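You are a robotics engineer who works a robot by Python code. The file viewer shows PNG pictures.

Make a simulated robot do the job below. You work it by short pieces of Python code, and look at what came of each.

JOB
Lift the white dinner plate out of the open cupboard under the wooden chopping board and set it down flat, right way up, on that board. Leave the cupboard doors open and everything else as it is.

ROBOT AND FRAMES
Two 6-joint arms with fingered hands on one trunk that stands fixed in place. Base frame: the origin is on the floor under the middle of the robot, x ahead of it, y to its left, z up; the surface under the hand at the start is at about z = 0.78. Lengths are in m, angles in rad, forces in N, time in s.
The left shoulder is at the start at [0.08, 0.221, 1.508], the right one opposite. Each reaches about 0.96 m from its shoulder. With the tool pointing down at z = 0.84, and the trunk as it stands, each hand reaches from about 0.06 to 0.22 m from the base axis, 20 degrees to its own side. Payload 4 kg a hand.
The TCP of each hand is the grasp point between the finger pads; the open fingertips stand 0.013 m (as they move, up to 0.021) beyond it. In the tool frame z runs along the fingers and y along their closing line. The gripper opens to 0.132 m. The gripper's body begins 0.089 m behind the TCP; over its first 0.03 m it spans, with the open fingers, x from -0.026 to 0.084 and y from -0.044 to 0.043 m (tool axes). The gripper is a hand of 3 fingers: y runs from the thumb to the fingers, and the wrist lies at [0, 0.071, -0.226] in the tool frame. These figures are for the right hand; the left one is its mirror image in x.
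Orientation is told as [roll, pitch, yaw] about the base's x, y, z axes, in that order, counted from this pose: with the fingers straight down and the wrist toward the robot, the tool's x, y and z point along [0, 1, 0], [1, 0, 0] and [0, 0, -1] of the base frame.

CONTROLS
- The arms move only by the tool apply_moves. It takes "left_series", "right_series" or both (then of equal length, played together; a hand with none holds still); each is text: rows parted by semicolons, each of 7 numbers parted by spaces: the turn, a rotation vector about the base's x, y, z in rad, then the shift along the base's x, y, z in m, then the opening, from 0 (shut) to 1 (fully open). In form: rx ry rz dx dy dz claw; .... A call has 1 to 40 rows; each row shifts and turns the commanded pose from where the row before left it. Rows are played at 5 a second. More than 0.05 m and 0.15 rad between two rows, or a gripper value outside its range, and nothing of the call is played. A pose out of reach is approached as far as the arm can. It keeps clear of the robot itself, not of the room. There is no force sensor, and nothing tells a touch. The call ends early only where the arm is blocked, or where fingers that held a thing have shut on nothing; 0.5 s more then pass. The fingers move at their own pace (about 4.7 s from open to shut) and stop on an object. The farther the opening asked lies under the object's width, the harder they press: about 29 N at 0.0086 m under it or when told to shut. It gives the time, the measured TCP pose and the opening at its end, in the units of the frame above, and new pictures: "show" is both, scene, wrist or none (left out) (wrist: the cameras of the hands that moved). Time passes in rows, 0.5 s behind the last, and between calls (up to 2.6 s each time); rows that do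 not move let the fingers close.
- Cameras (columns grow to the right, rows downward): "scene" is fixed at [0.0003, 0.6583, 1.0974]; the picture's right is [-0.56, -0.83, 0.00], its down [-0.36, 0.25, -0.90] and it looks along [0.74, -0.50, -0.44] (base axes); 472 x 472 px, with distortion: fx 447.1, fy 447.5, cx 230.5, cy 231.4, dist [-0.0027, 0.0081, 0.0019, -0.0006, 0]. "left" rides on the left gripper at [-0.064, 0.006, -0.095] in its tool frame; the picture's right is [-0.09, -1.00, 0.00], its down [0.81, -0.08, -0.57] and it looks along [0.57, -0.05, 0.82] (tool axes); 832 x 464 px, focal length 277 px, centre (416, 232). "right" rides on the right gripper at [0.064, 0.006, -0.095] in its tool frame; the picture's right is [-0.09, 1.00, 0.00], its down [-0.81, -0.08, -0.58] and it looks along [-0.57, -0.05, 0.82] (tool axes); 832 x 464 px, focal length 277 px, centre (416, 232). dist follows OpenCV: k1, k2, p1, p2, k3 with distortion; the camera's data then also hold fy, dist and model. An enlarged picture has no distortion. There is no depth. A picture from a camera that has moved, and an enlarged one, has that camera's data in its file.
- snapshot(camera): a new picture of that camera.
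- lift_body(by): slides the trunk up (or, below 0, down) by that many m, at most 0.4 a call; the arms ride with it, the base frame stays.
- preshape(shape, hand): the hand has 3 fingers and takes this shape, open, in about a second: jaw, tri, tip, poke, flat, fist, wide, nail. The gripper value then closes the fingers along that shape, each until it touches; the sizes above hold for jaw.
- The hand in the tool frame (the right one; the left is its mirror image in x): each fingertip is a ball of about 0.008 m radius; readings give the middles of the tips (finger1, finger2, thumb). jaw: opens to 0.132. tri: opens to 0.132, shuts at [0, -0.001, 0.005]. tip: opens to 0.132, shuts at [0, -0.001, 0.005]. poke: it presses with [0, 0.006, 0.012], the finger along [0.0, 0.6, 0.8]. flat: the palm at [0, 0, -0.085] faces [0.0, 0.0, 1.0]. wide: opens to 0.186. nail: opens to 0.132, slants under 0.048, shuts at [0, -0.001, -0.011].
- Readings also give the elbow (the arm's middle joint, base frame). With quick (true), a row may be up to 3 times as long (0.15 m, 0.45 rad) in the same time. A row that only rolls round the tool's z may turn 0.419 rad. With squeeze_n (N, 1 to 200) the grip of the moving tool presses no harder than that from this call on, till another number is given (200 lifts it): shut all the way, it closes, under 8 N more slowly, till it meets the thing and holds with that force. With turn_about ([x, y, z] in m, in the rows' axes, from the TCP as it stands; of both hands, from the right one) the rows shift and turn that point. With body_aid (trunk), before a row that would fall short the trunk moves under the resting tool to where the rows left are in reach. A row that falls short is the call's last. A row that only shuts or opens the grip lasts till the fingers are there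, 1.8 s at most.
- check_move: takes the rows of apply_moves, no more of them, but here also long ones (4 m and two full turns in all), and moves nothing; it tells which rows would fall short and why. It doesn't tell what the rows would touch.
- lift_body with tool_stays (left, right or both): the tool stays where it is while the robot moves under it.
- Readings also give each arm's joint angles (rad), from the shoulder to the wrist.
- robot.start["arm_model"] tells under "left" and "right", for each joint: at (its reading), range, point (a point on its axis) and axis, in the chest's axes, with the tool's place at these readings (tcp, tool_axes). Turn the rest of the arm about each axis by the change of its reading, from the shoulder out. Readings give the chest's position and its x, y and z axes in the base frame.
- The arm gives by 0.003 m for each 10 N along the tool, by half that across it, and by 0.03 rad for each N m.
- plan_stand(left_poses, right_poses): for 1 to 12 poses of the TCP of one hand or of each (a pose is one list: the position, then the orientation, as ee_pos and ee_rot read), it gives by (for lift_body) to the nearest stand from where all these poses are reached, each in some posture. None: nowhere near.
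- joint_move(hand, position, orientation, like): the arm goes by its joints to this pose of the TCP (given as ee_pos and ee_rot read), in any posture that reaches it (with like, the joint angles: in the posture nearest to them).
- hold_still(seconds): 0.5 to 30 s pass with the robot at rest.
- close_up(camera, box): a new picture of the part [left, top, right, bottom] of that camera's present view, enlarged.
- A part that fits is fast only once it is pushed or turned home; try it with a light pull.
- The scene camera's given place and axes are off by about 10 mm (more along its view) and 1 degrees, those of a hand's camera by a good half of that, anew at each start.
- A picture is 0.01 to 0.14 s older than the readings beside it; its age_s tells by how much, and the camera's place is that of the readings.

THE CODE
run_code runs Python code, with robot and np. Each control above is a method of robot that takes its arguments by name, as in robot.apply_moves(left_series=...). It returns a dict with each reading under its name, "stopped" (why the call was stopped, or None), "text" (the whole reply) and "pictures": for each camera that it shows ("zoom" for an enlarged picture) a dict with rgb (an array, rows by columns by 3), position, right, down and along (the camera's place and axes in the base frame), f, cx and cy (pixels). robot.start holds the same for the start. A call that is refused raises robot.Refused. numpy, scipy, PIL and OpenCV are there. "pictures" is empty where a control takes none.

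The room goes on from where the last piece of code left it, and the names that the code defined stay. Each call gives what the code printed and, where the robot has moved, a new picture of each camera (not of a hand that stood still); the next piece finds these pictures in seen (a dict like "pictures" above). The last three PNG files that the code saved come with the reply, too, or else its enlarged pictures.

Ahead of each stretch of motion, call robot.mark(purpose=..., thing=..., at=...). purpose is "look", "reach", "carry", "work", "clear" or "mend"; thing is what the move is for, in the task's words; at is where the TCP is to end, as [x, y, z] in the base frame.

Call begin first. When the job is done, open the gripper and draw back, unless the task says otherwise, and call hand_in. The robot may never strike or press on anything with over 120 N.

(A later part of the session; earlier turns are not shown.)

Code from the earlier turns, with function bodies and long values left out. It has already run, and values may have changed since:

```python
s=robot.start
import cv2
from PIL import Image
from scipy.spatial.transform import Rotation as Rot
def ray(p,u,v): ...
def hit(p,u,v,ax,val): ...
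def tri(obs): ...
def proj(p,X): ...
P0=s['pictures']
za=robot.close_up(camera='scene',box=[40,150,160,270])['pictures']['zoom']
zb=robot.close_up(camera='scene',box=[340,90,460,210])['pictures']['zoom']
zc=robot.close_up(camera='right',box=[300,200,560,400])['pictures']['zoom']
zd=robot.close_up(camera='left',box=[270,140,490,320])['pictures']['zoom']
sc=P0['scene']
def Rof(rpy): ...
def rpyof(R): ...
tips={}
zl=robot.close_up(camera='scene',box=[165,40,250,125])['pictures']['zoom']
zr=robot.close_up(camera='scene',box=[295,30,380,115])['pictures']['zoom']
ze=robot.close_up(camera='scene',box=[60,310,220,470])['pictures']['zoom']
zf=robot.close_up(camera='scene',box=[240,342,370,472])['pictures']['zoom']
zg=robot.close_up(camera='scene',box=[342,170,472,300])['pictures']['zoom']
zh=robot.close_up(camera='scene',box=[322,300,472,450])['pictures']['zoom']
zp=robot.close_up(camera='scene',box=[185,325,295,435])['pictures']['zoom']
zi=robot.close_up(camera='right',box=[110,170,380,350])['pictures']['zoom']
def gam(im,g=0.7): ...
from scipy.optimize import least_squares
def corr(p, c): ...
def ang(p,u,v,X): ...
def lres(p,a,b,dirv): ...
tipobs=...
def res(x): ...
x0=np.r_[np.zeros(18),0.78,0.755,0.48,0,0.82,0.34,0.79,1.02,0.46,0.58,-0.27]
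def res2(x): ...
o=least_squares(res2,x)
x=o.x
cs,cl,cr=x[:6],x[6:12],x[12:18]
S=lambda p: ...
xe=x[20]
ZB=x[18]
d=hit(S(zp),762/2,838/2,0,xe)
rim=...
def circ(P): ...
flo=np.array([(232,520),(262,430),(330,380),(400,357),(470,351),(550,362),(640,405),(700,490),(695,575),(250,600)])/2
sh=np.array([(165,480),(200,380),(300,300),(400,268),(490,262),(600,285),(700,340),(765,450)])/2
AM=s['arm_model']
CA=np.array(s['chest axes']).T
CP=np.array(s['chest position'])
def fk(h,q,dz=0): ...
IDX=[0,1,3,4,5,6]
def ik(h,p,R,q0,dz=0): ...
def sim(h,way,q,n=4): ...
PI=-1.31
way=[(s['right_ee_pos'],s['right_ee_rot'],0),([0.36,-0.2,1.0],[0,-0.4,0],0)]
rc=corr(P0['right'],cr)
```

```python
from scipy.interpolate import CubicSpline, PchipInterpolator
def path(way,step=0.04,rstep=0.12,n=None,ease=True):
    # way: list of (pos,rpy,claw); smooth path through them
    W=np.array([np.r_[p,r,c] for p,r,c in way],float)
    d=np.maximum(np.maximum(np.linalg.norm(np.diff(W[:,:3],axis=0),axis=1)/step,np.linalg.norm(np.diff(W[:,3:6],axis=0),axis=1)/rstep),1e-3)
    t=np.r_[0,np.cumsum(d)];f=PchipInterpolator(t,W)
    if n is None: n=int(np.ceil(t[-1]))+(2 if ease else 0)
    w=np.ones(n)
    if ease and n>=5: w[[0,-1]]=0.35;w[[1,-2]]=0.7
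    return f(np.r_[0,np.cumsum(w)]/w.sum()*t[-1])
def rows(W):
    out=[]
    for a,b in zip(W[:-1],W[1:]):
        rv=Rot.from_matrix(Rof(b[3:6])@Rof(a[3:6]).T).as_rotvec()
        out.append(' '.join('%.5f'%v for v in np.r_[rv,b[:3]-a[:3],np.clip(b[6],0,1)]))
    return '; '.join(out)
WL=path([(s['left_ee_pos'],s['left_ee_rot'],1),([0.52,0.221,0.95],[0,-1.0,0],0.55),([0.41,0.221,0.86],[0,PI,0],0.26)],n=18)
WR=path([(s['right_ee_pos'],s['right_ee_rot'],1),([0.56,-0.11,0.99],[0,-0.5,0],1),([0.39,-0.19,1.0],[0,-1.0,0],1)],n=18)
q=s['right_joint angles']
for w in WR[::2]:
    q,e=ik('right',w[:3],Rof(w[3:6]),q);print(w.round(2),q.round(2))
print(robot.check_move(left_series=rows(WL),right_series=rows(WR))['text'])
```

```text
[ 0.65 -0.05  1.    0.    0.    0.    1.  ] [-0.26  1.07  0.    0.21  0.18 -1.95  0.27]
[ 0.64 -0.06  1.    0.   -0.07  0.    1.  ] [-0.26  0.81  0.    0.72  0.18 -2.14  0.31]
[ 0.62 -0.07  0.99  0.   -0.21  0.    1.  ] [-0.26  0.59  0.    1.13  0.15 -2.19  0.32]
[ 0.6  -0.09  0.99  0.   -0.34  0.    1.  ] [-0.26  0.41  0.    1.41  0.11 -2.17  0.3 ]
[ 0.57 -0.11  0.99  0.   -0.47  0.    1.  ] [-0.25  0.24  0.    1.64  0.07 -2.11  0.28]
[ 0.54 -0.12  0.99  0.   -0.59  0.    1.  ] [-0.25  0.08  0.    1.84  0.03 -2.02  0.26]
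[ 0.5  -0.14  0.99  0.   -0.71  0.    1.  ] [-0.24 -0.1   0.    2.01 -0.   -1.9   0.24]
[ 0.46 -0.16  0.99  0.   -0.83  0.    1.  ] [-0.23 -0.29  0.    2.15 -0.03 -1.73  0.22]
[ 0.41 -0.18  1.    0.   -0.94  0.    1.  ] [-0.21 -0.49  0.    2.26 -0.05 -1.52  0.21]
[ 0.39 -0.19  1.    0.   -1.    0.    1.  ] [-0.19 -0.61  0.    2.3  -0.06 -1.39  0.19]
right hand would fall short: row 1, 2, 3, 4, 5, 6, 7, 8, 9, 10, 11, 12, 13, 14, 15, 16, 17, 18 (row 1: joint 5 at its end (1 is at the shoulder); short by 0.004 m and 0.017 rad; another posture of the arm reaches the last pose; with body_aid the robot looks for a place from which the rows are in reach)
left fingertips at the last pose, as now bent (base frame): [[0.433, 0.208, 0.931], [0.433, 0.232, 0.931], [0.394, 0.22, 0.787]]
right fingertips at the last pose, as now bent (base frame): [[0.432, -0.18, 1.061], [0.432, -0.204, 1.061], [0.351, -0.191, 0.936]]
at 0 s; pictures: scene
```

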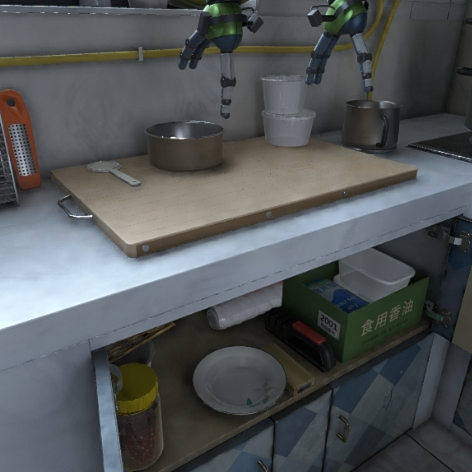

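```python
q0=np.array(AM['right']['at']);q1,_=ik('right',np.array([0.39,-0.19,0.98]),Rof([0,-1.0,0]),q)
n=18;w=np.ones(n);w[[0,-1]]=0.4;w[[1,-2]]=0.75;ts=np.r_[0,np.cumsum(w)]/w.sum()
WR=[]
for t in ts:
    qq=q0+(q1-q0)*t
    p,R,_=fk('right',qq);WR.append(np.r_[p,rpyof(R),1]);print(WR[-1].round(3),'thumb',(p+R@[0,-0.075,0.004]).round(3))
WR=np.array(WR)
print(robot.check_move(left_series=rows(WL),right_series=rows(WR))['text'])
```

```text
[ 0.649 -0.047  1.002 -0.    -0.002  0.     1.   ] thumb [ 0.574 -0.047  0.997]
[ 0.649 -0.05   0.989  0.001 -0.026 -0.002  1.   ] thumb [ 0.575 -0.05   0.983]
[ 0.648 -0.055  0.966  0.003 -0.072 -0.005  1.   ] thumb [ 0.573 -0.054  0.957]
[ 0.644 -0.062  0.939  0.006 -0.133 -0.009  1.   ] thumb [ 0.57  -0.061  0.925]
[ 0.636 -0.069  0.915  0.009 -0.194 -0.012  1.   ] thumb [ 0.563 -0.068  0.896]
[ 0.626 -0.078  0.894  0.012 -0.255 -0.015  1.   ] thumb [ 0.555 -0.077  0.871]
[ 0.614 -0.087  0.877  0.014 -0.317 -0.018  1.   ] thumb [ 0.544 -0.085  0.85 ]
[ 0.6   -0.096  0.864  0.016 -0.378 -0.021  1.   ] thumb [ 0.531 -0.094  0.833]
[ 0.583 -0.106  0.855  0.018 -0.439 -0.022  1.   ] thumb [ 0.517 -0.104  0.82 ]
[ 0.565 -0.115  0.851  0.02  -0.5   -0.024  1.   ] thumb [ 0.501 -0.114  0.811]
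[ 0.545 -0.125  0.85   0.021 -0.562 -0.025  1.   ] thumb [ 0.484 -0.124  0.807]
[ 0.525 -0.135  0.855  0.021 -0.623 -0.025  1.   ] thumb [ 0.466 -0.134  0.808]
[ 0.503 -0.145  0.864  0.021 -0.684 -0.024  1.   ] thumb [ 0.447 -0.143  0.813]
[ 0.481 -0.154  0.877  0.02  -0.746 -0.023  1.   ] thumb [ 0.428 -0.153  0.823]
[ 0.458 -0.164  0.895  0.018 -0.807 -0.02   1.   ] thumb [ 0.409 -0.163  0.838]
[ 0.436 -0.173  0.918  0.014 -0.868 -0.016  1.   ] thumb [ 0.391 -0.172  0.858]
[ 0.414 -0.181  0.944  0.009 -0.93  -0.01   1.   ] thumb [ 0.373 -0.181  0.882]
[ 0.398 -0.187  0.967  0.004 -0.976 -0.004  1.   ] thumb [ 0.36  -0.187  0.903]
[ 0.39 -0.19  0.98 -0.   -1.    0.    1.  ] thumb [ 0.353 -0.19   0.915]
every row is in reach
left fingertips at the last pose, as now bent (base frame): [[0.433, 0.208, 0.931], [0.433, 0.232, 0.931], [0.394, 0.22, 0.787]]
right fingertips at the last pose, as now bent (base frame): [[0.434, -0.179, 1.039], [0.434, -0.203, 1.039], [0.353, -0.191, 0.915]]
at 0 s; pictures: scene
```

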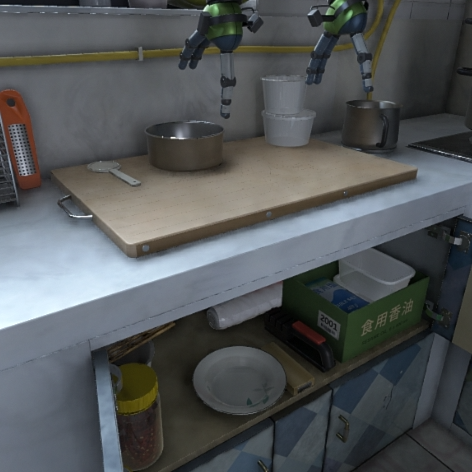

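```python
WR=path([(s['right_ee_pos'],s['right_ee_rot'],1),([0.645,-0.056,0.985],[0,-0.2,0],1),([0.60,-0.085,0.96],[0,-0.5,0],1),([0.39,-0.19,0.97],[0,-1.0,0],1)],n=18)
q=s['right_joint angles']
for w in WR[::2]:
    q,e=ik('right',w[:3],Rof(w[3:6]),q);print(w.round(2),q.round(2))
print(robot.check_move(left_series=rows(WL),right_series=rows(WR))['text'])
```

```text
[ 0.65 -0.05  1.    0.    0.    0.    1.  ] [-0.26  1.07  0.    0.21  0.18 -1.95  0.27]
[ 0.65 -0.05  0.99  0.   -0.08  0.    1.  ] [-0.27  0.86  0.    0.62  0.18 -2.08  0.31]
[ 0.64 -0.06  0.98  0.   -0.23  0.    1.  ] [-0.27  0.66  0.    0.97  0.14 -2.09  0.32]
[ 0.62 -0.07  0.97  0.   -0.38  0.    1.  ] [-0.28  0.46  0.    1.26  0.09 -2.02  0.31]
[ 0.59 -0.09  0.96  0.   -0.52  0.    1.  ] [-0.28  0.28  0.    1.5   0.05 -1.95  0.29]
[ 0.56 -0.11  0.96  0.   -0.65  0.    1.  ] [-0.28  0.1   0.    1.71  0.02 -1.86  0.28]
[ 0.52 -0.13  0.96  0.   -0.76  0.    1.  ] [-0.27 -0.08  0.    1.88 -0.02 -1.74  0.27]
[ 0.47 -0.15  0.96  0.   -0.87  0.    1.  ] [-0.26 -0.28  0.    2.03 -0.04 -1.6   0.25]
[ 0.42 -0.18  0.97  0.   -0.96  0.    1.  ] [-0.23 -0.49  0.    2.16 -0.06 -1.42  0.23]
[ 0.39 -0.19  0.97  0.   -1.    0.    1.  ] [-0.19 -0.6   0.    2.21 -0.06 -1.31  0.2 ]
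right hand would fall short: row 2, 3, 4, 5, 6, 7, 8, 9, 10, 11, 12, 13, 14, 15, 16, 17, 18 (row 2: joint 5 at its end (1 is at the shoulder); short by 0.004 m and 0.052 rad; another posture of the arm reaches the last pose; with body_aid the robot looks for a place from which the rows are in reach)
left fingertips at the last pose, as now bent (base frame): [[0.433, 0.208, 0.931], [0.433, 0.232, 0.931], [0.394, 0.22, 0.787]]
right fingertips at the last pose, as now bent (base frame): [[0.432, -0.179, 1.031], [0.432, -0.203, 1.031], [0.351, -0.191, 0.906]]
at 0 s; pictures: scene
```

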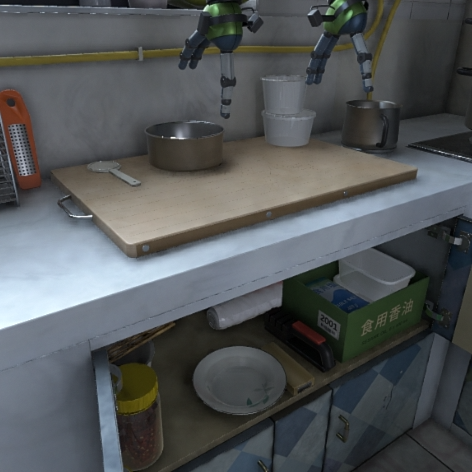

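```python
WR=[]
for t in ts:
    qq=q0+(q1-q0)*t
    qq[3]+= (q1-q0)[3]*0.42*t*(1-t)
    qq[5]-= (q1-q0)[5]*0.5*t*(1-t)
    p,R,_=fk('right',qq);WR.append(np.r_[p,rpyof(R),1]);print(WR[-1].round(3),'thumb',(p+R@[0,-0.075,0.004]).round(3),'fing',(p+R@[0,0.075,0.004]).round(3))
WR=np.array(WR)
print(robot.check_move(left_series=rows(WL),right_series=rows(WR))['text'])
```

```text
[ 0.649 -0.047  1.002 -0.    -0.002  0.     1.   ] thumb [ 0.574 -0.047  0.997] fing [ 0.724 -0.047  0.998]
[ 0.654 -0.049  0.995  0.004 -0.037 -0.     1.   ] thumb [ 0.579 -0.049  0.988] fing [ 0.729 -0.049  0.993]
[ 0.66  -0.051  0.982  0.012 -0.101 -0.002  1.   ] thumb [ 0.585 -0.051  0.971] fing [ 0.735 -0.052  0.986]
[ 0.663 -0.056  0.968  0.021 -0.184 -0.005  1.   ] thumb [ 0.59  -0.056  0.95 ] fing [ 0.738 -0.057  0.978]
[ 0.662 -0.063  0.956  0.029 -0.264 -0.009  1.   ] thumb [ 0.59  -0.062  0.932] fing [ 0.735 -0.063  0.971]
[ 0.656 -0.07   0.945  0.036 -0.34  -0.015  1.   ] thumb [ 0.586 -0.069  0.917] fing [ 0.728 -0.071  0.967]
[ 0.646 -0.079  0.937  0.042 -0.413 -0.02   1.   ] thumb [ 0.579 -0.077  0.904] fing [ 0.716 -0.08   0.964]
[ 0.632 -0.088  0.931  0.047 -0.482 -0.026  1.   ] thumb [ 0.568 -0.086  0.893] fing [ 0.701 -0.089  0.963]
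[ 0.616 -0.097  0.928  0.051 -0.549 -0.032  1.   ] thumb [ 0.554 -0.095  0.885] fing [ 0.682 -0.099  0.963]
[ 0.597 -0.108  0.926  0.054 -0.612 -0.037  1.   ] thumb [ 0.538 -0.105  0.879] fing [ 0.66  -0.11   0.966]
[ 0.575 -0.118  0.926  0.056 -0.671 -0.041  1.   ] thumb [ 0.519 -0.116  0.876] fing [ 0.636 -0.12   0.97 ]
[ 0.552 -0.129  0.928  0.056 -0.728 -0.044  1.   ] thumb [ 0.498 -0.126  0.876] fing [ 0.61  -0.131  0.975]
[ 0.527 -0.14   0.933  0.054 -0.781 -0.045  1.   ] thumb [ 0.476 -0.137  0.877] fing [ 0.583 -0.142  0.983]
[ 0.501 -0.15   0.939  0.05  -0.83  -0.044  1.   ] thumb [ 0.453 -0.148  0.881] fing [ 0.554 -0.152  0.991]
[ 0.474 -0.16   0.947  0.043 -0.877 -0.039  1.   ] thumb [ 0.43  -0.158  0.886] fing [ 0.525 -0.162  1.002]
[ 0.448 -0.17   0.956  0.033 -0.92  -0.032  1.   ] thumb [ 0.405 -0.169  0.894] fing [ 0.496 -0.172  1.013]
[ 0.421 -0.18   0.966  0.02  -0.959 -0.02   1.   ] thumb [ 0.381 -0.179  0.903] fing [ 0.467 -0.181  1.026]
[ 0.401 -0.187  0.975  0.008 -0.986 -0.008  1.   ] thumb [ 0.363 -0.186  0.91 ] fing [ 0.445 -0.187  1.035]
[ 0.39 -0.19  0.98 -0.   -1.    0.    1.  ] thumb [ 0.353 -0.19   0.915] fing [ 0.434 -0.19   1.041]
every row is in reach
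left fingertips at the last pose, as now bent (base frame): [[0.433, 0.208, 0.931], [0.433, 0.232, 0.931], [0.394, 0.22, 0.787]]
right fingertips at the last pose, as now bent (base frame): [[0.435, -0.179, 1.039], [0.435, -0.203, 1.039], [0.353, -0.191, 0.915]]
at 0 s; pictures: scene
```

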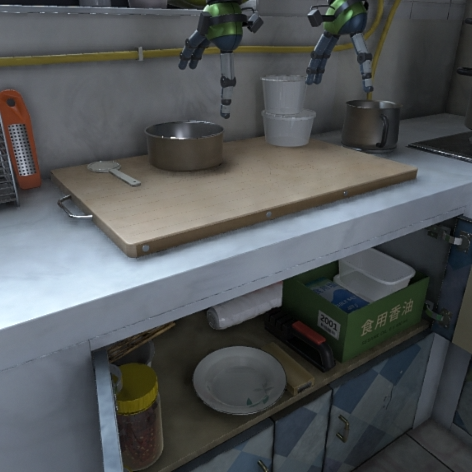

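```python
robot.mark(purpose='reach',thing='white dinner plate',at=[0.41,0.221,0.86])
r=robot.apply_moves(left_series=rows(WL),right_series=rows(WR),show='none')
print(r['text'])
```

```text
clock: 4.2
left_ee_pos: [0.4086, 0.2202, 0.8608]
left_ee_rot: [-0.004, -1.312, 0.004]
left_gripper_width: 0.0322
left_shape: jaw
left_fingertips: [[-0.0117, 0.0239, 0.0047], [0.0119, 0.0239, 0.0049], [-0.0004, -0.0251, 0.004]]
left_joint angles: [-0.003, -0.55, 0.0, 1.677, -0.003, -0.515, 0.007]
left_elbow: [-0.0823, 0.2202, 1.1647]
right_ee_pos: [0.3914, -0.1921, 0.9789]
right_ee_rot: [-0.003, -1.0, -0.001]
right_gripper_width: 0.1319
right_shape: jaw
right_fingertips: [[0.0116, 0.075, 0.004], [-0.0123, 0.0735, 0.0042], [0.0008, -0.0755, 0.0037]]
right_joint angles: [-0.182, -0.604, 0.0, 2.234, -0.056, -1.337, 0.187]
right_elbow: [-0.0969, -0.2563, 1.1779]
left joints allow a turn about the tool's z of: [2.793, -0.349]
right joints allow a turn about the tool's z of: [0.873, -3.142]
trunk travel left (down, up): [-0.76, 0.08]
chest position: [0.0009, -0.0005, 1.5081]
chest axes: [[1.0, 0.0, -0.0001], [0.0, 1.0, 0.0], [0.0001, 0.0, 1.0]]
at 4 s; pictures: scene, right, left
```

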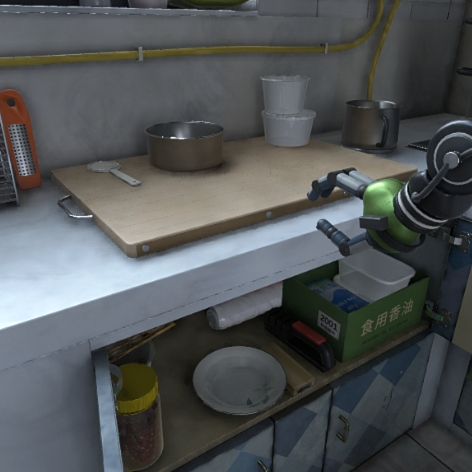

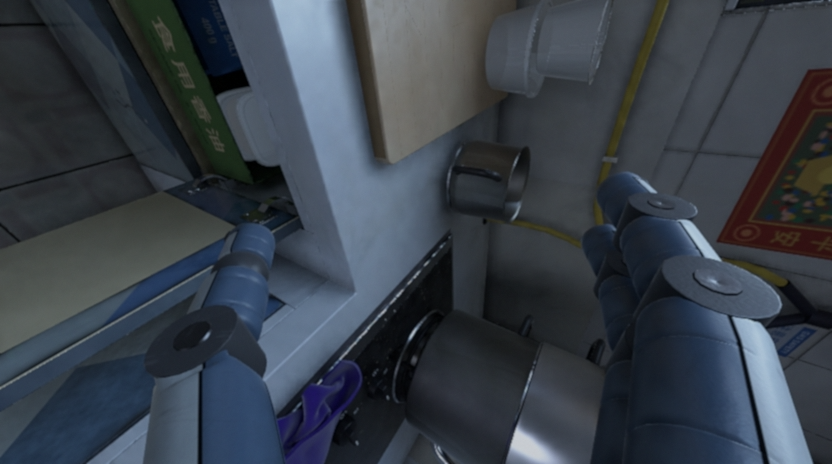

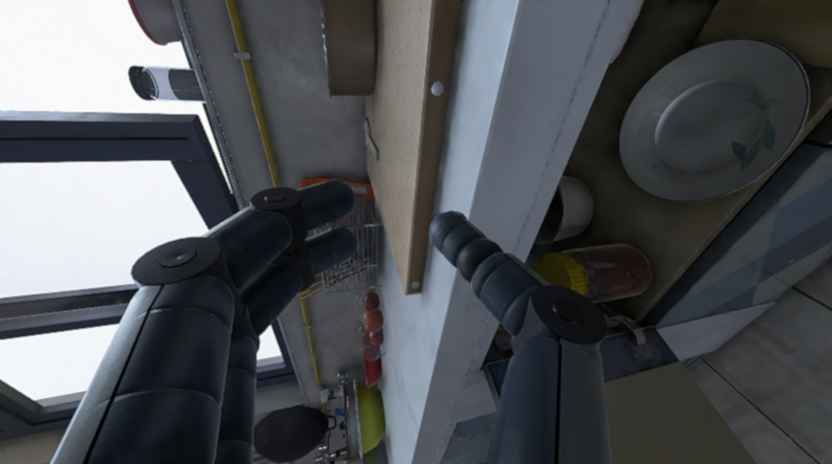

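```python
P1=dict(seen);r1=r
h1=robot.close_up(camera='scene',box=[300,155,420,275])['pictures']['zoom']
p1=robot.close_up(camera='left',box=[590,20,832,220])['pictures']['zoom']
b1=robot.close_up(camera='left',box=[300,60,600,320])['pictures']['zoom']
Image.fromarray(cv2.resize(gam(h1['rgb']),None,fx=2,fy=2,interpolation=cv2.INTER_CUBIC)).save('a.png')
Image.fromarray(cv2.resize(gam(p1['rgb']),None,fx=2,fy=2,interpolation=cv2.INTER_CUBIC)).save('b.png')
Image.fromarray(gam(b1['rgb'])).save('c.png')
R=Rof(r['left_ee_rot']);tp=np.array(r['left_ee_pos'])+np.array(r['left_fingertips'])@R.T
print(proj(S(h1),tp)*2,proj(corr(b1,cl),tp),proj(b1,tp))
```

```text
[[207.8545 308.6793]
 [113.2116 333.3638]
 [191.9607 581.824 ]] [[241.4194 250.4544]
 [244.967  332.7837]
 [447.8998 310.499 ]] [[253.0012 233.977 ]
 [255.5939 317.886 ]
 [458.095  294.3967]]
at 4 s; pictures: a.png, b.png, c.png
```

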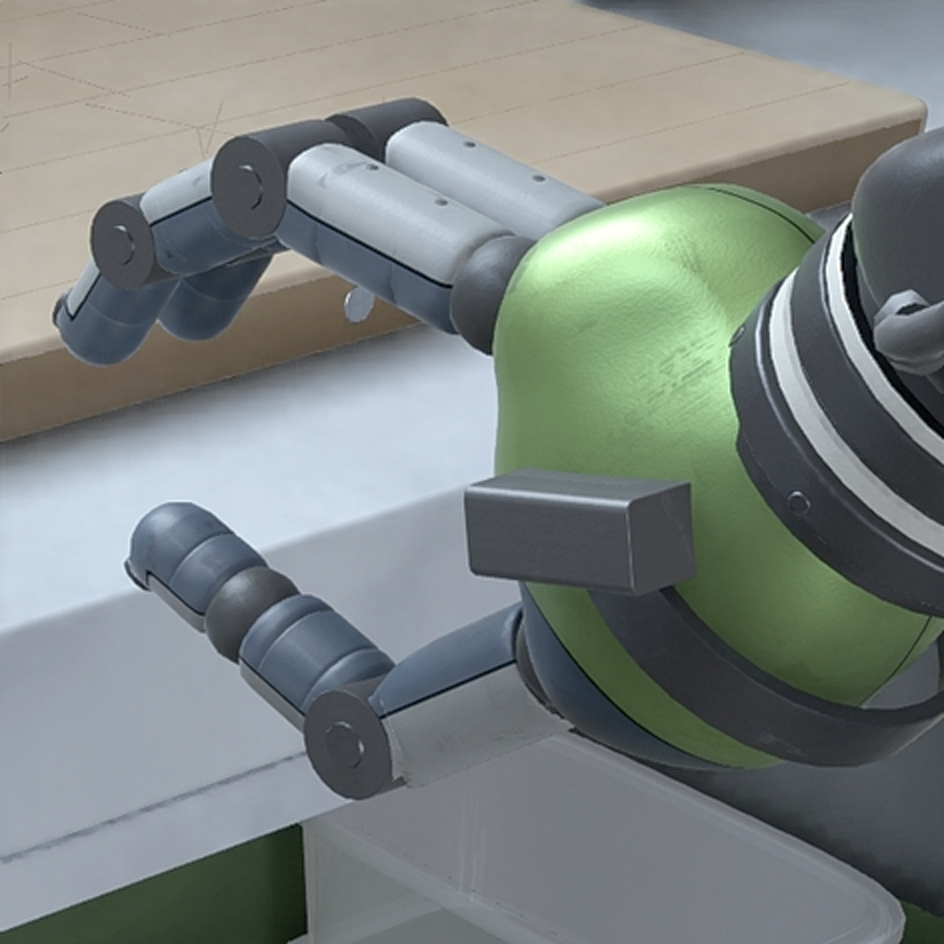

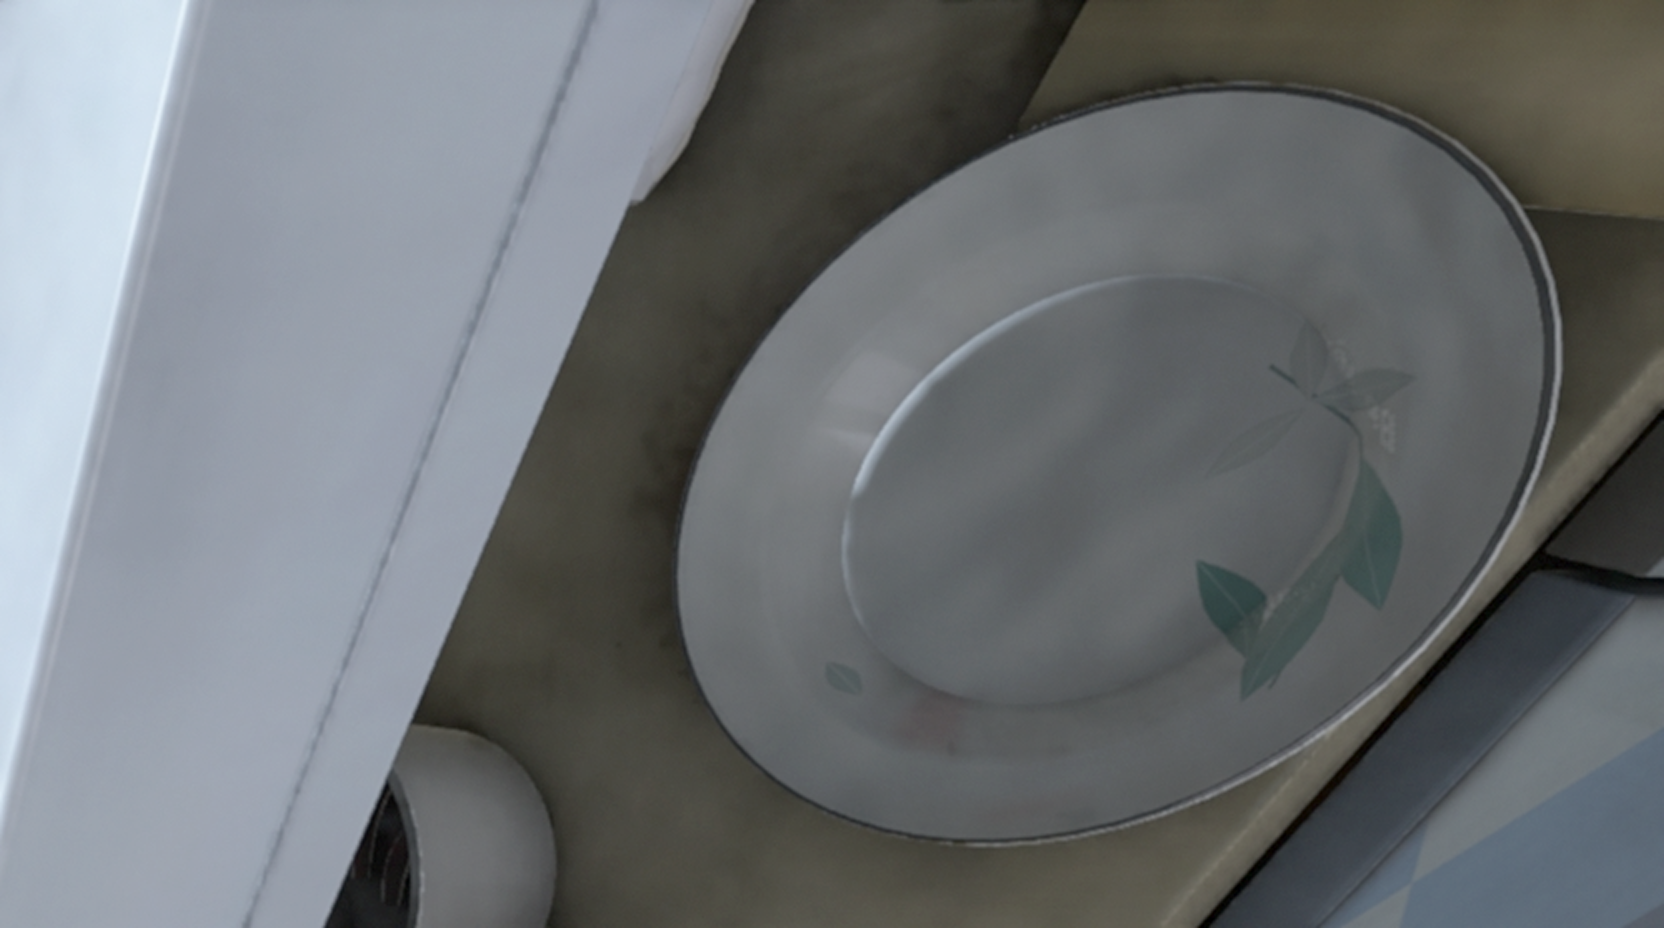

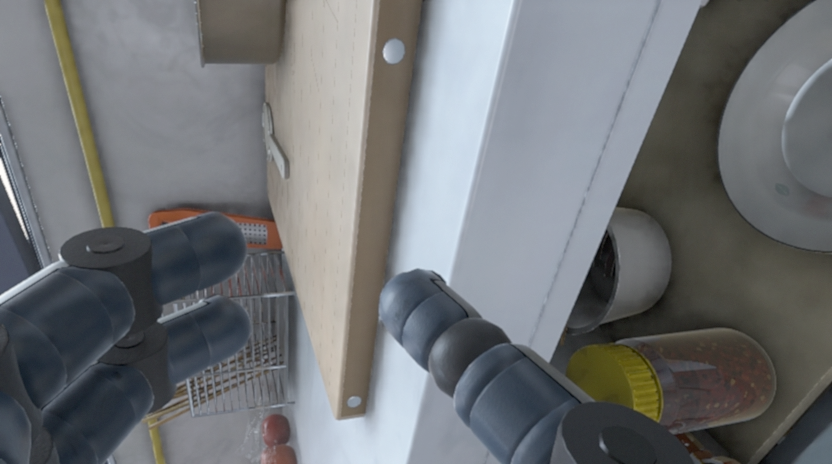

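```python
sn=robot.snapshot(camera='left');print(sn.keys(),sn['text'])
print({a:b for a,b in sn['pictures']['left'].items() if a!='rgb'})
T=np.array(r['left_ee_pos'])
def tool(X): return R.T@(X-T)
for n_,u,v,y in [('f2 tip',102,322,0.232),('f1 tip',200,298,0.2085),('f2 dip side',118,243,0.232+0.0105),('f2 pip side',245,186,0.232+0.012),('f2 mcp',510,295,0.232),('th tip',172,545,0.22),('th ip',252,615,0.22),('th mp side',343,745,0.22+0.013),('th base',570,655,0.22),('box',580,530,0.27)]:
    print(n_,tool(hit(S(h1),u/2,v/2,1,y)))
L=lambda p:corr(p,cl)
for n_,a,b in [('leaf tip',(543,621),(1197,561)),('leaf2 tip',(681,681),(1382,610)),('leaf3',(552,709),(1242,700)),('stem',(662,508),(1270,367)),('grey tip',(768,537),(1413,377)),('grey2',(583,561),(1206,474)),('small',(203,541),(843,678)),('door gap back',(728,782),(1543,552)),('door corner',(762,838),(1632,594))]:
    print(n_,tri([(S(zp),a[0]/2,a[1]/2),(L(p1),b[0]/2,b[1]/2)]))
print('rivet',tri([(S(za),415,386),(L(b1),354,402)]),tri([(S(sc),672/2.5,536/2.5),(L(b1),393,51)]))
```

```text
dict_keys(['stopped', 'text', 'taken', 'pictures']) taken
{'position': array([0.3178, 0.1563, 0.8907]), 'right': array([-0.2539, -0.0932, -0.9627]), 'down': array([-0.5751,  0.8149,  0.0728]), 'along': array([ 0.7777,  0.5721, -0.2605]), 'f': 277.1, 'cx': 416.0, 'cy': 232.0, 'age_s': 0.027}
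f2 tip [0.0118 0.0259 0.0076]
f1 tip [-0.0117  0.0258  0.0065]
f2 dip side [ 0.0223  0.0425 -0.0097]
f2 pip side [ 0.0237  0.0528 -0.0426]
f2 mcp [ 0.0118  0.0336 -0.0857]
th tip [-0.0002 -0.0184  0.008 ]
th ip [-0.0002 -0.0298 -0.0107]
th mp side [ 0.0128 -0.0464 -0.0426]
th base [-0.0002 -0.0288 -0.082 ]
box [ 0.0498  0.0077 -0.128 ]
leaf tip (array([0.5684, 0.2248, 0.3817]), [0.00028348071810258815, 0.0002834807181023779])
leaf2 tip (array([0.5184, 0.2213, 0.402 ]), [0.00041710566867696365, 0.00041710566867686147])
leaf3 (array([0.5305, 0.2504, 0.3996]), [0.0003945005991772444, 0.00039450059917705226])
stem (array([0.5823, 0.1766, 0.382 ]), [0.00015726133474753615, 0.00015726133474760486])
grey tip (array([0.5454, 0.1728, 0.3996]), [4.882430844577471e-05, 4.8824308445836274e-05])
grey2 (array([0.58  , 0.2039, 0.3809]), [4.081644301069381e-06, 4.0816443009137395e-06])
small (array([0.6308, 0.2857, 0.391 ]), [5.718590907792365e-05, 5.718590907774359e-05])
door gap back (array([0.5171, 0.2058, 0.3614]), [0.0005391063781534678, 0.000539106378153641])
door corner (array([0.4985, 0.2101, 0.362 ]), [0.0008588743994052616, 0.0008588743994053463])
rivet (array([0.5711, 0.4287, 0.7944]), [0.0006601064103995238, 0.0006601064103992789]) (array([0.5718, 0.1881, 0.7967]), [0.002452257757808001, 0.002452257757808059])
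at 4 s; pictures: none, as the robot has not moved
```

```python
robot.mark(purpose='reach',thing='white dinner plate',at=[0.41,0.221,0.46])
r=robot.lift_body(by=-0.4);print(r['text'])
```

```text
clock: 9.8
left_ee_pos: [0.4085, 0.2206, 0.4611]
left_ee_rot: [-0.004, -1.312, 0.004]
left_gripper_width: 0.0341
left_shape: jaw
left_fingertips: [[-0.0121, 0.0242, 0.0049], [0.0121, 0.0241, 0.005], [0.0001, -0.0261, 0.0041]]
left_joint angles: [-0.005, -0.55, 0.0, 1.677, -0.005, -0.513, 0.009]
left_elbow: [-0.0842, 0.2212, 0.7666]
right_ee_pos: [0.3908, -0.1924, 0.5791]
right_ee_rot: [-0.001, -1.0, -0.001]
right_gripper_width: 0.1319
right_shape: jaw
right_fingertips: [[0.0116, 0.075, 0.004], [-0.0123, 0.0735, 0.0042], [0.0008, -0.0755, 0.0037]]
right_joint angles: [-0.183, -0.604, 0.0, 2.236, -0.056, -1.339, 0.188]
right_elbow: [-0.0963, -0.2501, 0.7777]
trunk travel left (down, up): [-0.36, 0.48]
chest position: [-0.0002, 0.0005, 1.1077]
chest axes: [[1.0, 0.0, -0.0001], [0.0, 1.0, 0.0], [0.0001, 0.0, 1.0]]
at 10 s; pictures: scene, right, left
```

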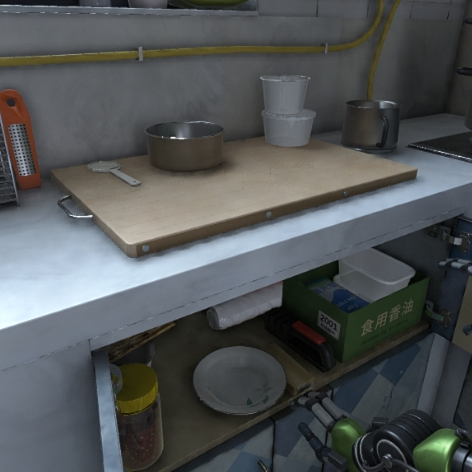

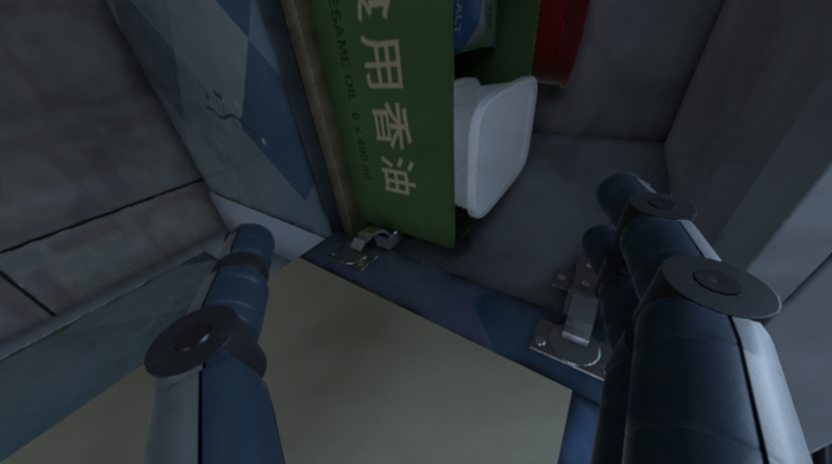

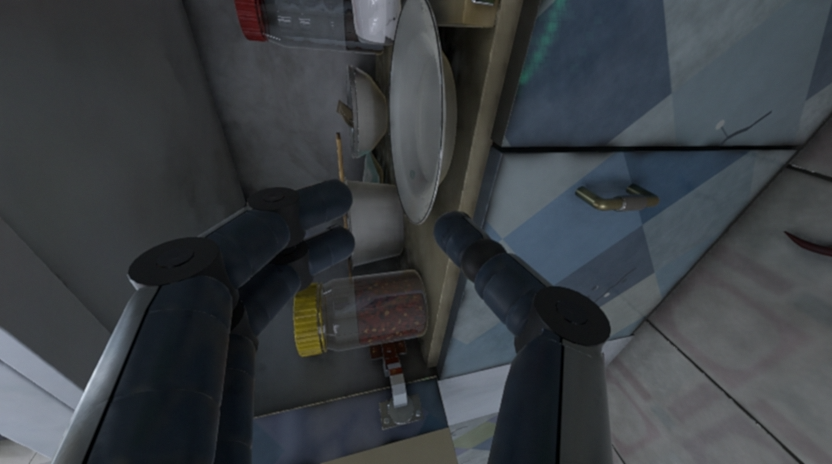

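```python
P2=dict(seen);r2=r
p2=robot.close_up(camera='left',box=[330,0,560,128])['pictures']['zoom']
p2b=robot.close_up(camera='left',box=[290,128,560,278])['pictures']['zoom']
h2=robot.close_up(camera='scene',box=[270,372,370,472])['pictures']['zoom']
def sv(p,n,k=2,g=0.65): Image.fromarray(cv2.resize(gam(p['rgb'],g),None,fx=k,fy=k,interpolation=cv2.INTER_CUBIC)).save(n)
sv(p2,'a.png');sv(p2b,'b.png');sv(h2,'c.png')
R=Rof(r['left_ee_rot']);tp2=np.array(r['left_ee_pos'])+np.array(r['left_fingertips'])@R.T
print(proj(S(h2),tp2)*2,proj(L(p2b),tp2)*2)
```

```text
[[336.6123 290.3105]
 [241.5297 345.328 ]
 [319.9487 550.6246]] [[ 401.0454  445.0243]
 [ 412.3452  735.3554]
 [1124.6615  664.8125]]
at 10 s; pictures: a.png, b.png, c.png
```

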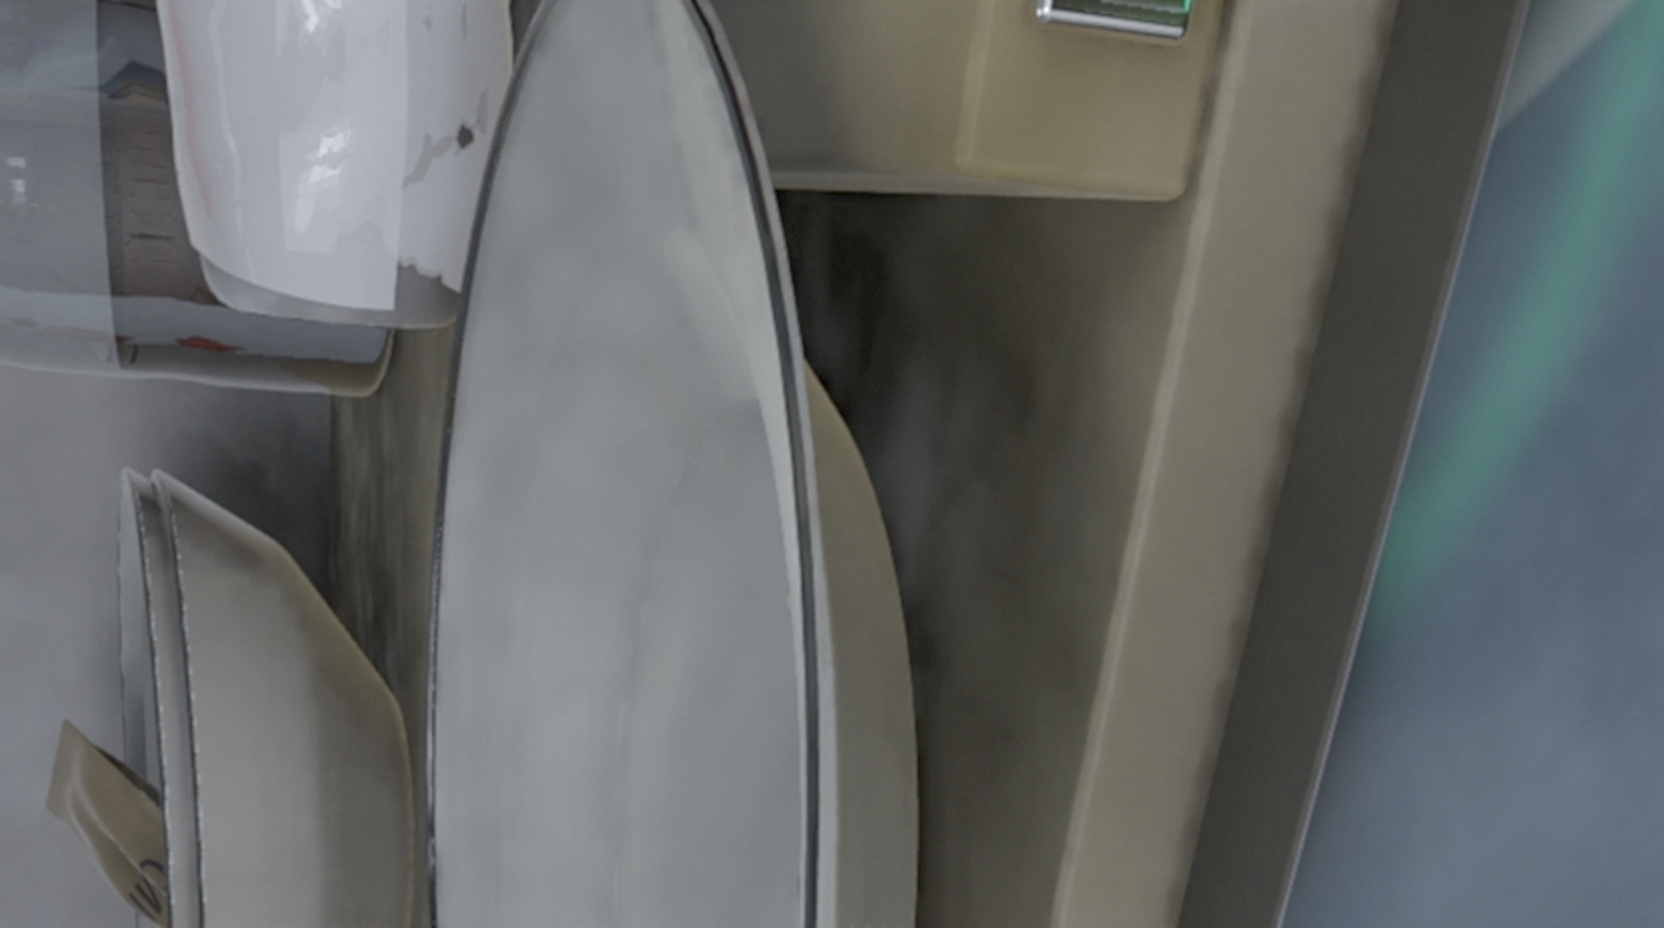

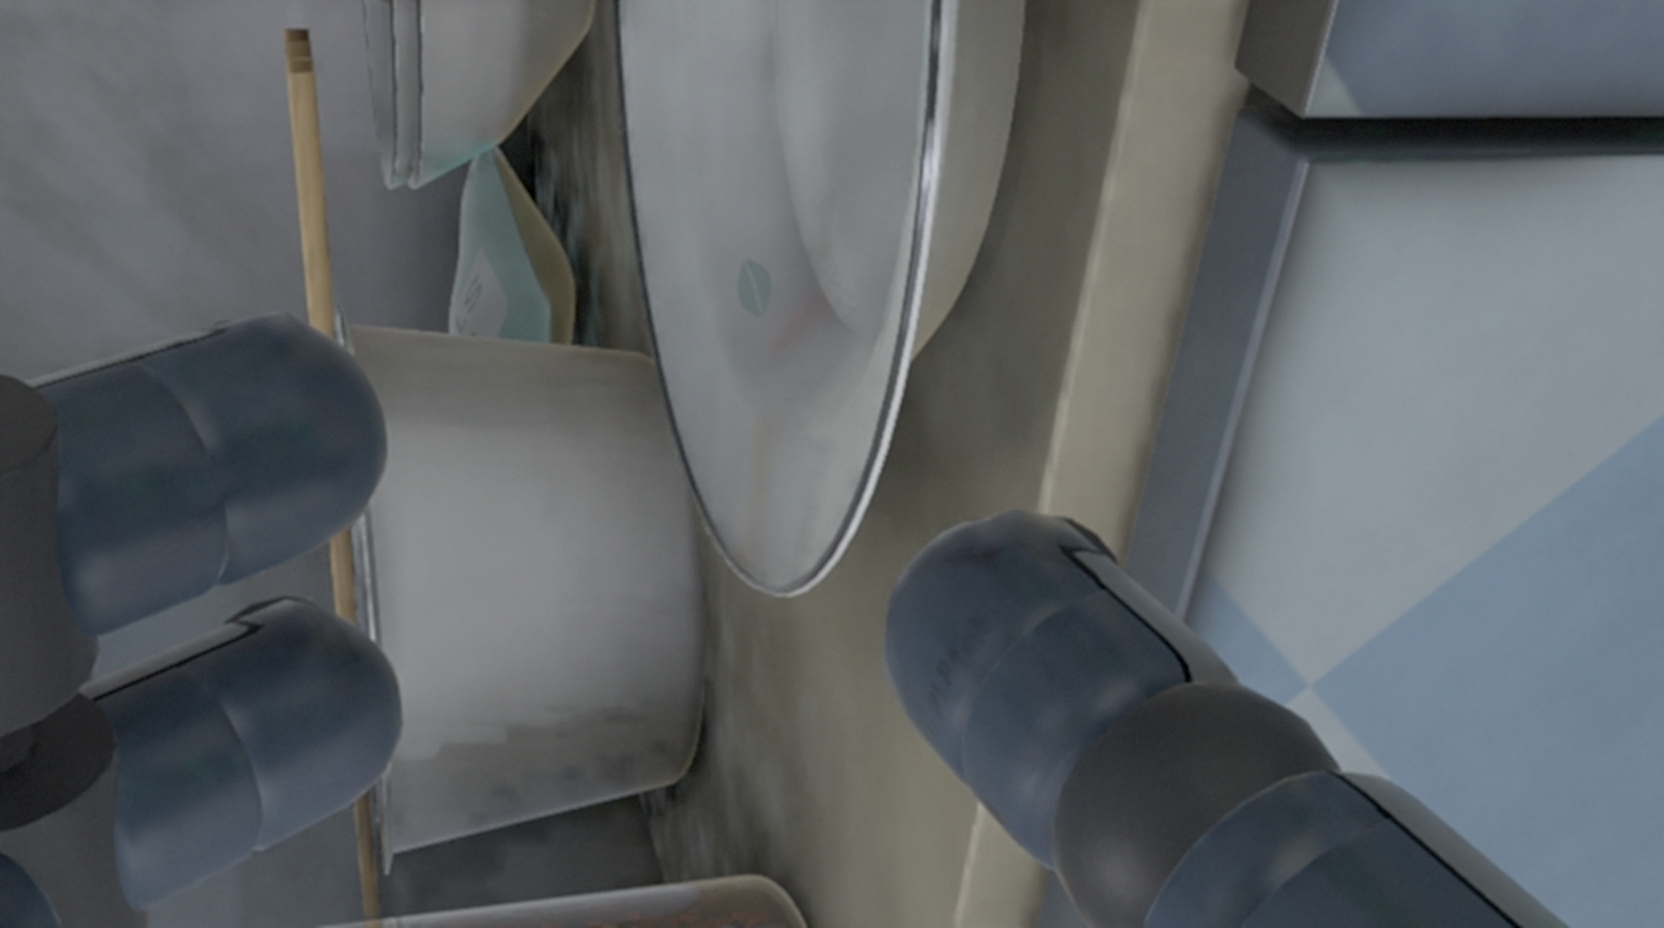

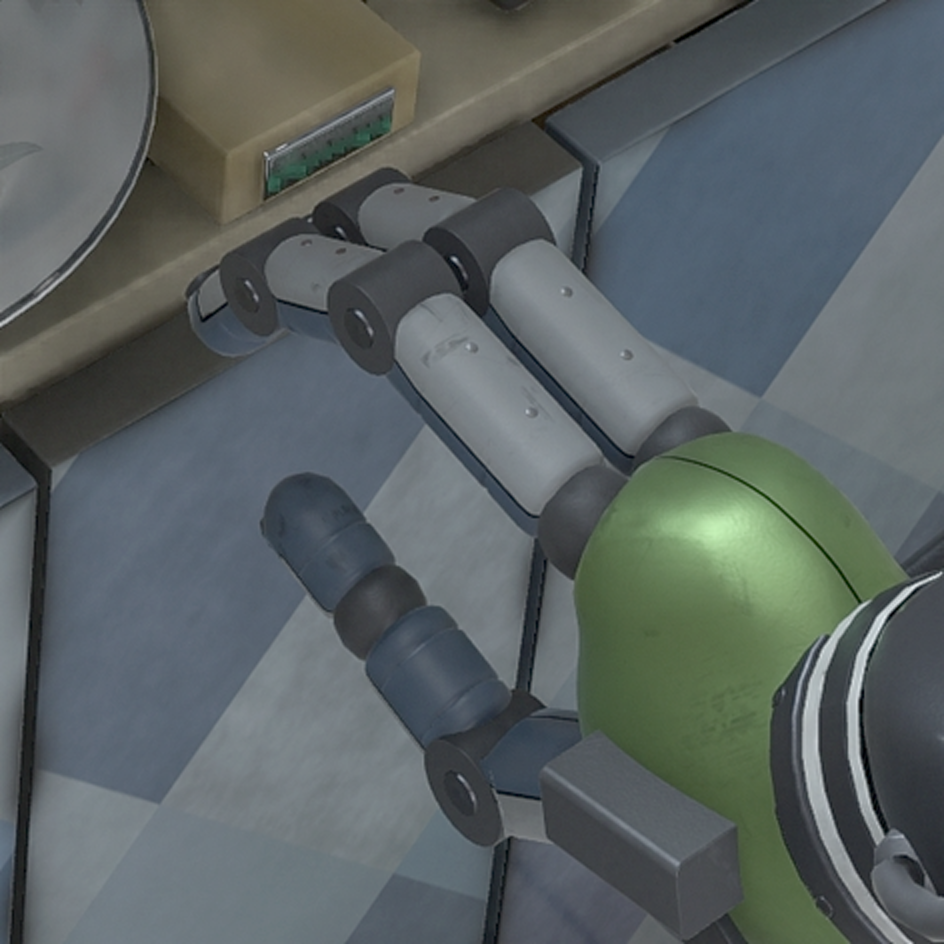

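```python
R1_=Rof(r1['left_ee_rot']);tp1=np.array(r1['left_ee_pos'])+np.array(r2['left_fingertips'])@R1_.T
known=[(h1,'s',200,298,tp1[0]),(h1,'s',102,322,tp1[1]),(h1,'s',175,548,tp1[2]),(h2,'s',233,313,tp2[1]),(h2,'s',308,518,tp2[2]),(p2b,'l',262,440,tp2[0]),(p2b,'l',290,710,tp2[1]),(p2b,'l',1013,640,tp2[2])]
pts={'leaf':[(zp,'s',543,621),(p1,'l',1197,561)],'leaf2':[(zp,'s',681,681),(p1,'l',1382,610)],'leaf3':[(zp,'s',552,709),(p1,'l',1242,700)],'stem':[(zp,'s',662,508),(p1,'l',1270,367)],'grey':[(zp,'s',768,537),(p1,'l',1413,377)],
'small':[(zp,'s',203,541),(p1,'l',843,678),(p2b,'l',754,288)],'door':[(zp,'s',762,838),(p1,'l',1632,594),(p2b,'l',1306,160)],'box':[(h2,'s',222,222),(p2,'l',1182,198)],'boxtop':[(h2,'s',226,153),(p2,'l',962,165)],'rivet':[(za,'s',830,772),(b1,'l',708,804)],'rivet2':[(sc,'s',672*.8,536*.8),(b1,'l',786,102)]}
rimobs=[(zp,'s',u,v) for u,v in [(68,470),(86,385),(152,293),(251,224),(350,191),(450,181),(550,186),(640,208),(748,264),(826,346),(866,470),(845,568),(776,660),(677,721),(558,756),(450,759),(331,744),(203,689),(114,609)]]
rimobs+=[(p1,'l',u,v) for u,v in [(677,570),(710,430),(800,295),(940,178),(1100,108),(1250,88),(1400,122),(1500,205),(1549,340),(1525,480),(1430,630),(1300,743),(1150,815),(1000,840),(850,820),(740,745)]]
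rimobs+=[(p2,'l',u,v) for u,v in [(545,10),(485,200),(452,400),(435,600),(431,800),(700,10),(762,200),(792,400),(808,600),(812,800)]]+[(p2b,'l',u,v) for u,v in [(620,50),(642,280),(690,480),(780,588),(868,480),(910,280),(934,50)]]
def cam(p,k,x): return corr(p,x[:6] if k=='s' else x[6:12])
th=np.linspace(0,2*np.pi,721)
def res3(y):
    x=y[:29];r=[res2(x)*np.r_[np.ones(19),np.ones(len(res2(x))-19)*0.5]]
    for p,k,u,v,X in known:
        c=cam(p,k,x);r.append(ang(c,u/2,v/2,X)*np.linalg.norm(X-c['position'])/0.001)
    for i,(n_,ob) in enumerate(pts.items()):
        X=y[33+3*i:36+3*i]
        for p,k,u,v in ob: r.append(ang(cam(p,k,x),u/2,v/2,X)/(0.0015 if k=='s' else 0.003))
    C=np.c_[y[29]+y[32]*np.cos(th),y[30]+y[32]*np.sin(th),np.full_like(th,y[31])]
    for p,k,u,v in rimobs:
        c=cam(p,k,x);uv=proj(c,C);i=np.argmin(((uv[:-1]-[u/2,v/2])**2).sum(1));t=uv[i+1]-uv[i];t/=np.linalg.norm(t);e=np.array([u/2,v/2])-uv[i]
        r.append([(t[0]*e[1]-t[1]*e[0])/c['f']/(0.002 if k=='s' else 0.005)])
    return np.concatenate([np.ravel(a) for a in r])
y0=np.r_[x,0.607,0.22,0.407,0.104,np.concatenate([tri([(cam(p,k,x),u/2,v/2) for p,k,u,v in ob])[0] for ob in pts.values()])]
o=least_squares(res3,y0,x_scale=0.01,max_nfev=25);y=o.x;print(o.cost,y[:6],y[6:12],y[18:22],'plate',y[29:33],sep='\n')
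for i,n_ in enumerate(pts): print(n_,y[33+3*i:36+3*i])
print(o.fun.round(1))
cs,cl,cr=y[:6],y[6:12],y[12:18]
```

```text
27.757043588144764
[ 0.026   0.001  -0.0044 -0.0006  0.0034 -0.0148]
[-0.0081 -0.0075  0.0117  0.0118 -0.0032 -0.0006]
[ 0.804   0.7784  0.4886 -0.0063]
plate
[0.5983 0.2272 0.4093 0.1008]
leaf [0.5581 0.2319 0.3856]
leaf2 [0.5091 0.228  0.4054]
leaf3 [0.5213 0.2567 0.4026]
stem [0.571  0.1848 0.387 ]
grey [0.5349 0.1806 0.4041]
small [0.6206 0.292  0.3936]
door [0.4892 0.2176 0.3651]
box [0.5128 0.1448 0.3793]
boxtop [0.5138 0.1443 0.3996]
rivet [0.5677 0.4306 0.7909]
rivet2 [0.5687 0.1889 0.7907]
[ 1.5  0.1 -0.3 -0.1  0.3 -1.  -0.8 -0.7  1.2  2.  -0.5 -0.1  0.2 -0.3
 -0.3 -0.7 -0.  -0.2 -0.1 -0.2 -0.4 -0.2 -0.2 -0.4  0.1 -0.6 -1.   0.
 -0.3 -0.4  0.5 -0.3 -0.3  0.2 -0.4 -0.3  0.2  0.   0.4 -0.4  0.3 -0.3
 -0.  -0.   0.  -0.1  0.1 -0.1  0.  -0.2 -0.1 -0.2  0.2 -0.1  0.1  0.5
  0.  -0.7  0.1 -0.1 -0.1  0.1  0.7 -0.6 -0.1 -0.3 -0.2 -1.  -1.3  0.7
 -0.9 -1.   0.3  2.4  2.8 -0.9 -0.1 -0.1  0.  -0.5  0.1 -0.4 -0.4  0.7
 -0.6 -0.6  0.8  0.7  0.3 -0.6 -0.2 -0.   0.1 -0.   0.  -0.1  0.  -0.
  0.  -0.   0.  -0.   0.  -0.   0.  -0.   0.  -0.  -0.  -0.   0.1 -0.1
  0.  -0.1  0.   0.  -0.1  0.  -0.   0.1 -0.   0.1  0.1  0.  -0.   0.
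 -0.   0.  -0.1 -0.   0.5  0.5  0.1 -0.   0.2  0.  -0.  -0.3 -0.2  0.4
  0.3  0.1 -0.1 -0.2 -0.1  0.1  0.1  0.  -0.  -0.1 -0.   0.   0.1 -0.
  0.  -0.  -0.   0.2  0.3 -0.   0.  -0.2 -0.1 -0.2 -0.5 -0.4  0.2  0.5
  0.4  0.7  0.9  0.8  0.3 -0.1 -0.1  0.3  0.5  0.8  0.4  0.9  0.9  0.8
 -0.7 -0.4 -0.2  0.2  0.2 -0.  -0.5 -0.9 -0.3  0.  -0.   0.2  0.2 -0.4
 -0.4 -1.   1.3  0.6  0.2  0.  -0.3  0.1 -0.3 -0.5 -0.4 -0.3 -0.7 -0.8
 -1.  -0.3  1.   0.2 -0.1]
at 10 s; pictures: none, as the robot has not moved
```

```python
cur=WL[-1].copy();cur[2]-=0.4
def go(way,step=0.04,rstep=0.12,n=None,**kw):
    global cur,r
    W=path([(cur[:3],cur[3:6],cur[6])]+way,step,rstep,n)
    r=robot.apply_moves(left_series=rows(W),**kw);cur=W[-1].copy()
    print('stopped',r['stopped'],'cmd',cur)
    for k in ('left_ee_pos','left_ee_rot','left_gripper_width','left_fingertips','left_joint angles','chest position'): print(k,r[k])
    return r
robot.mark(purpose='reach',thing='white dinner plate',at=[0.478,0.226,0.412])
go([([0.478,0.226,0.412],[0,PI,0],0.17)],step=0.02)
r3=r
p3=robot.close_up(camera='left',box=[280,120,560,300])['pictures']['zoom']
h3=robot.close_up(camera='scene',box=[235,360,325,450])['pictures']['zoom']
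def over(p,k,n_,r):
    c=cam(p,k,y);im=cv2.resize(gam(p['rgb'],0.65),None,fx=2,fy=2,interpolation=cv2.INTER_CUBIC)
    C=np.c_[y[29]+y[32]*np.cos(th),y[30]+y[32]*np.sin(th),np.full_like(th,y[31])][::10]
    for u,v in proj(c,C)*2: cv2.circle(im,(int(u),int(v)),3,(255,0,0),-1)
    tp=np.array(r['left_ee_pos'])+np.array(r['left_fingertips'])@Rof(r['left_ee_rot']).T
    for u,v in proj(c,tp)*2: cv2.circle(im,(int(u),int(v)),4,(0,255,0),-1)
    Image.fromarray(im).save(n_);return tp
print(over(p3,'l','a.png',r));over(h3,'s','b.png',r)
```

```text
stopped None cmd [ 0.478  0.226  0.412  0.    -1.31   0.     0.17 ]
left_ee_pos [0.4766, 0.2248, 0.4134]
left_ee_rot [-0.004, -1.312, 0.004]
left_gripper_width 0.0205
left_fingertips [[-0.0126, 0.0192, 0.006], [0.0119, 0.0184, 0.006], [0.0002, -0.0201, 0.0036]]
left_joint angles [0.021, -0.323, 0.0, 1.382, 0.03, -0.443, -0.044]
chest position [0.0001, 0.0005, 1.1076]
[[0.4873 0.2122 0.4304]
 [0.4871 0.2367 0.4296]
 [0.4749 0.225  0.393 ]]
at 12 s; pictures: scene, left, a.png, b.png
```

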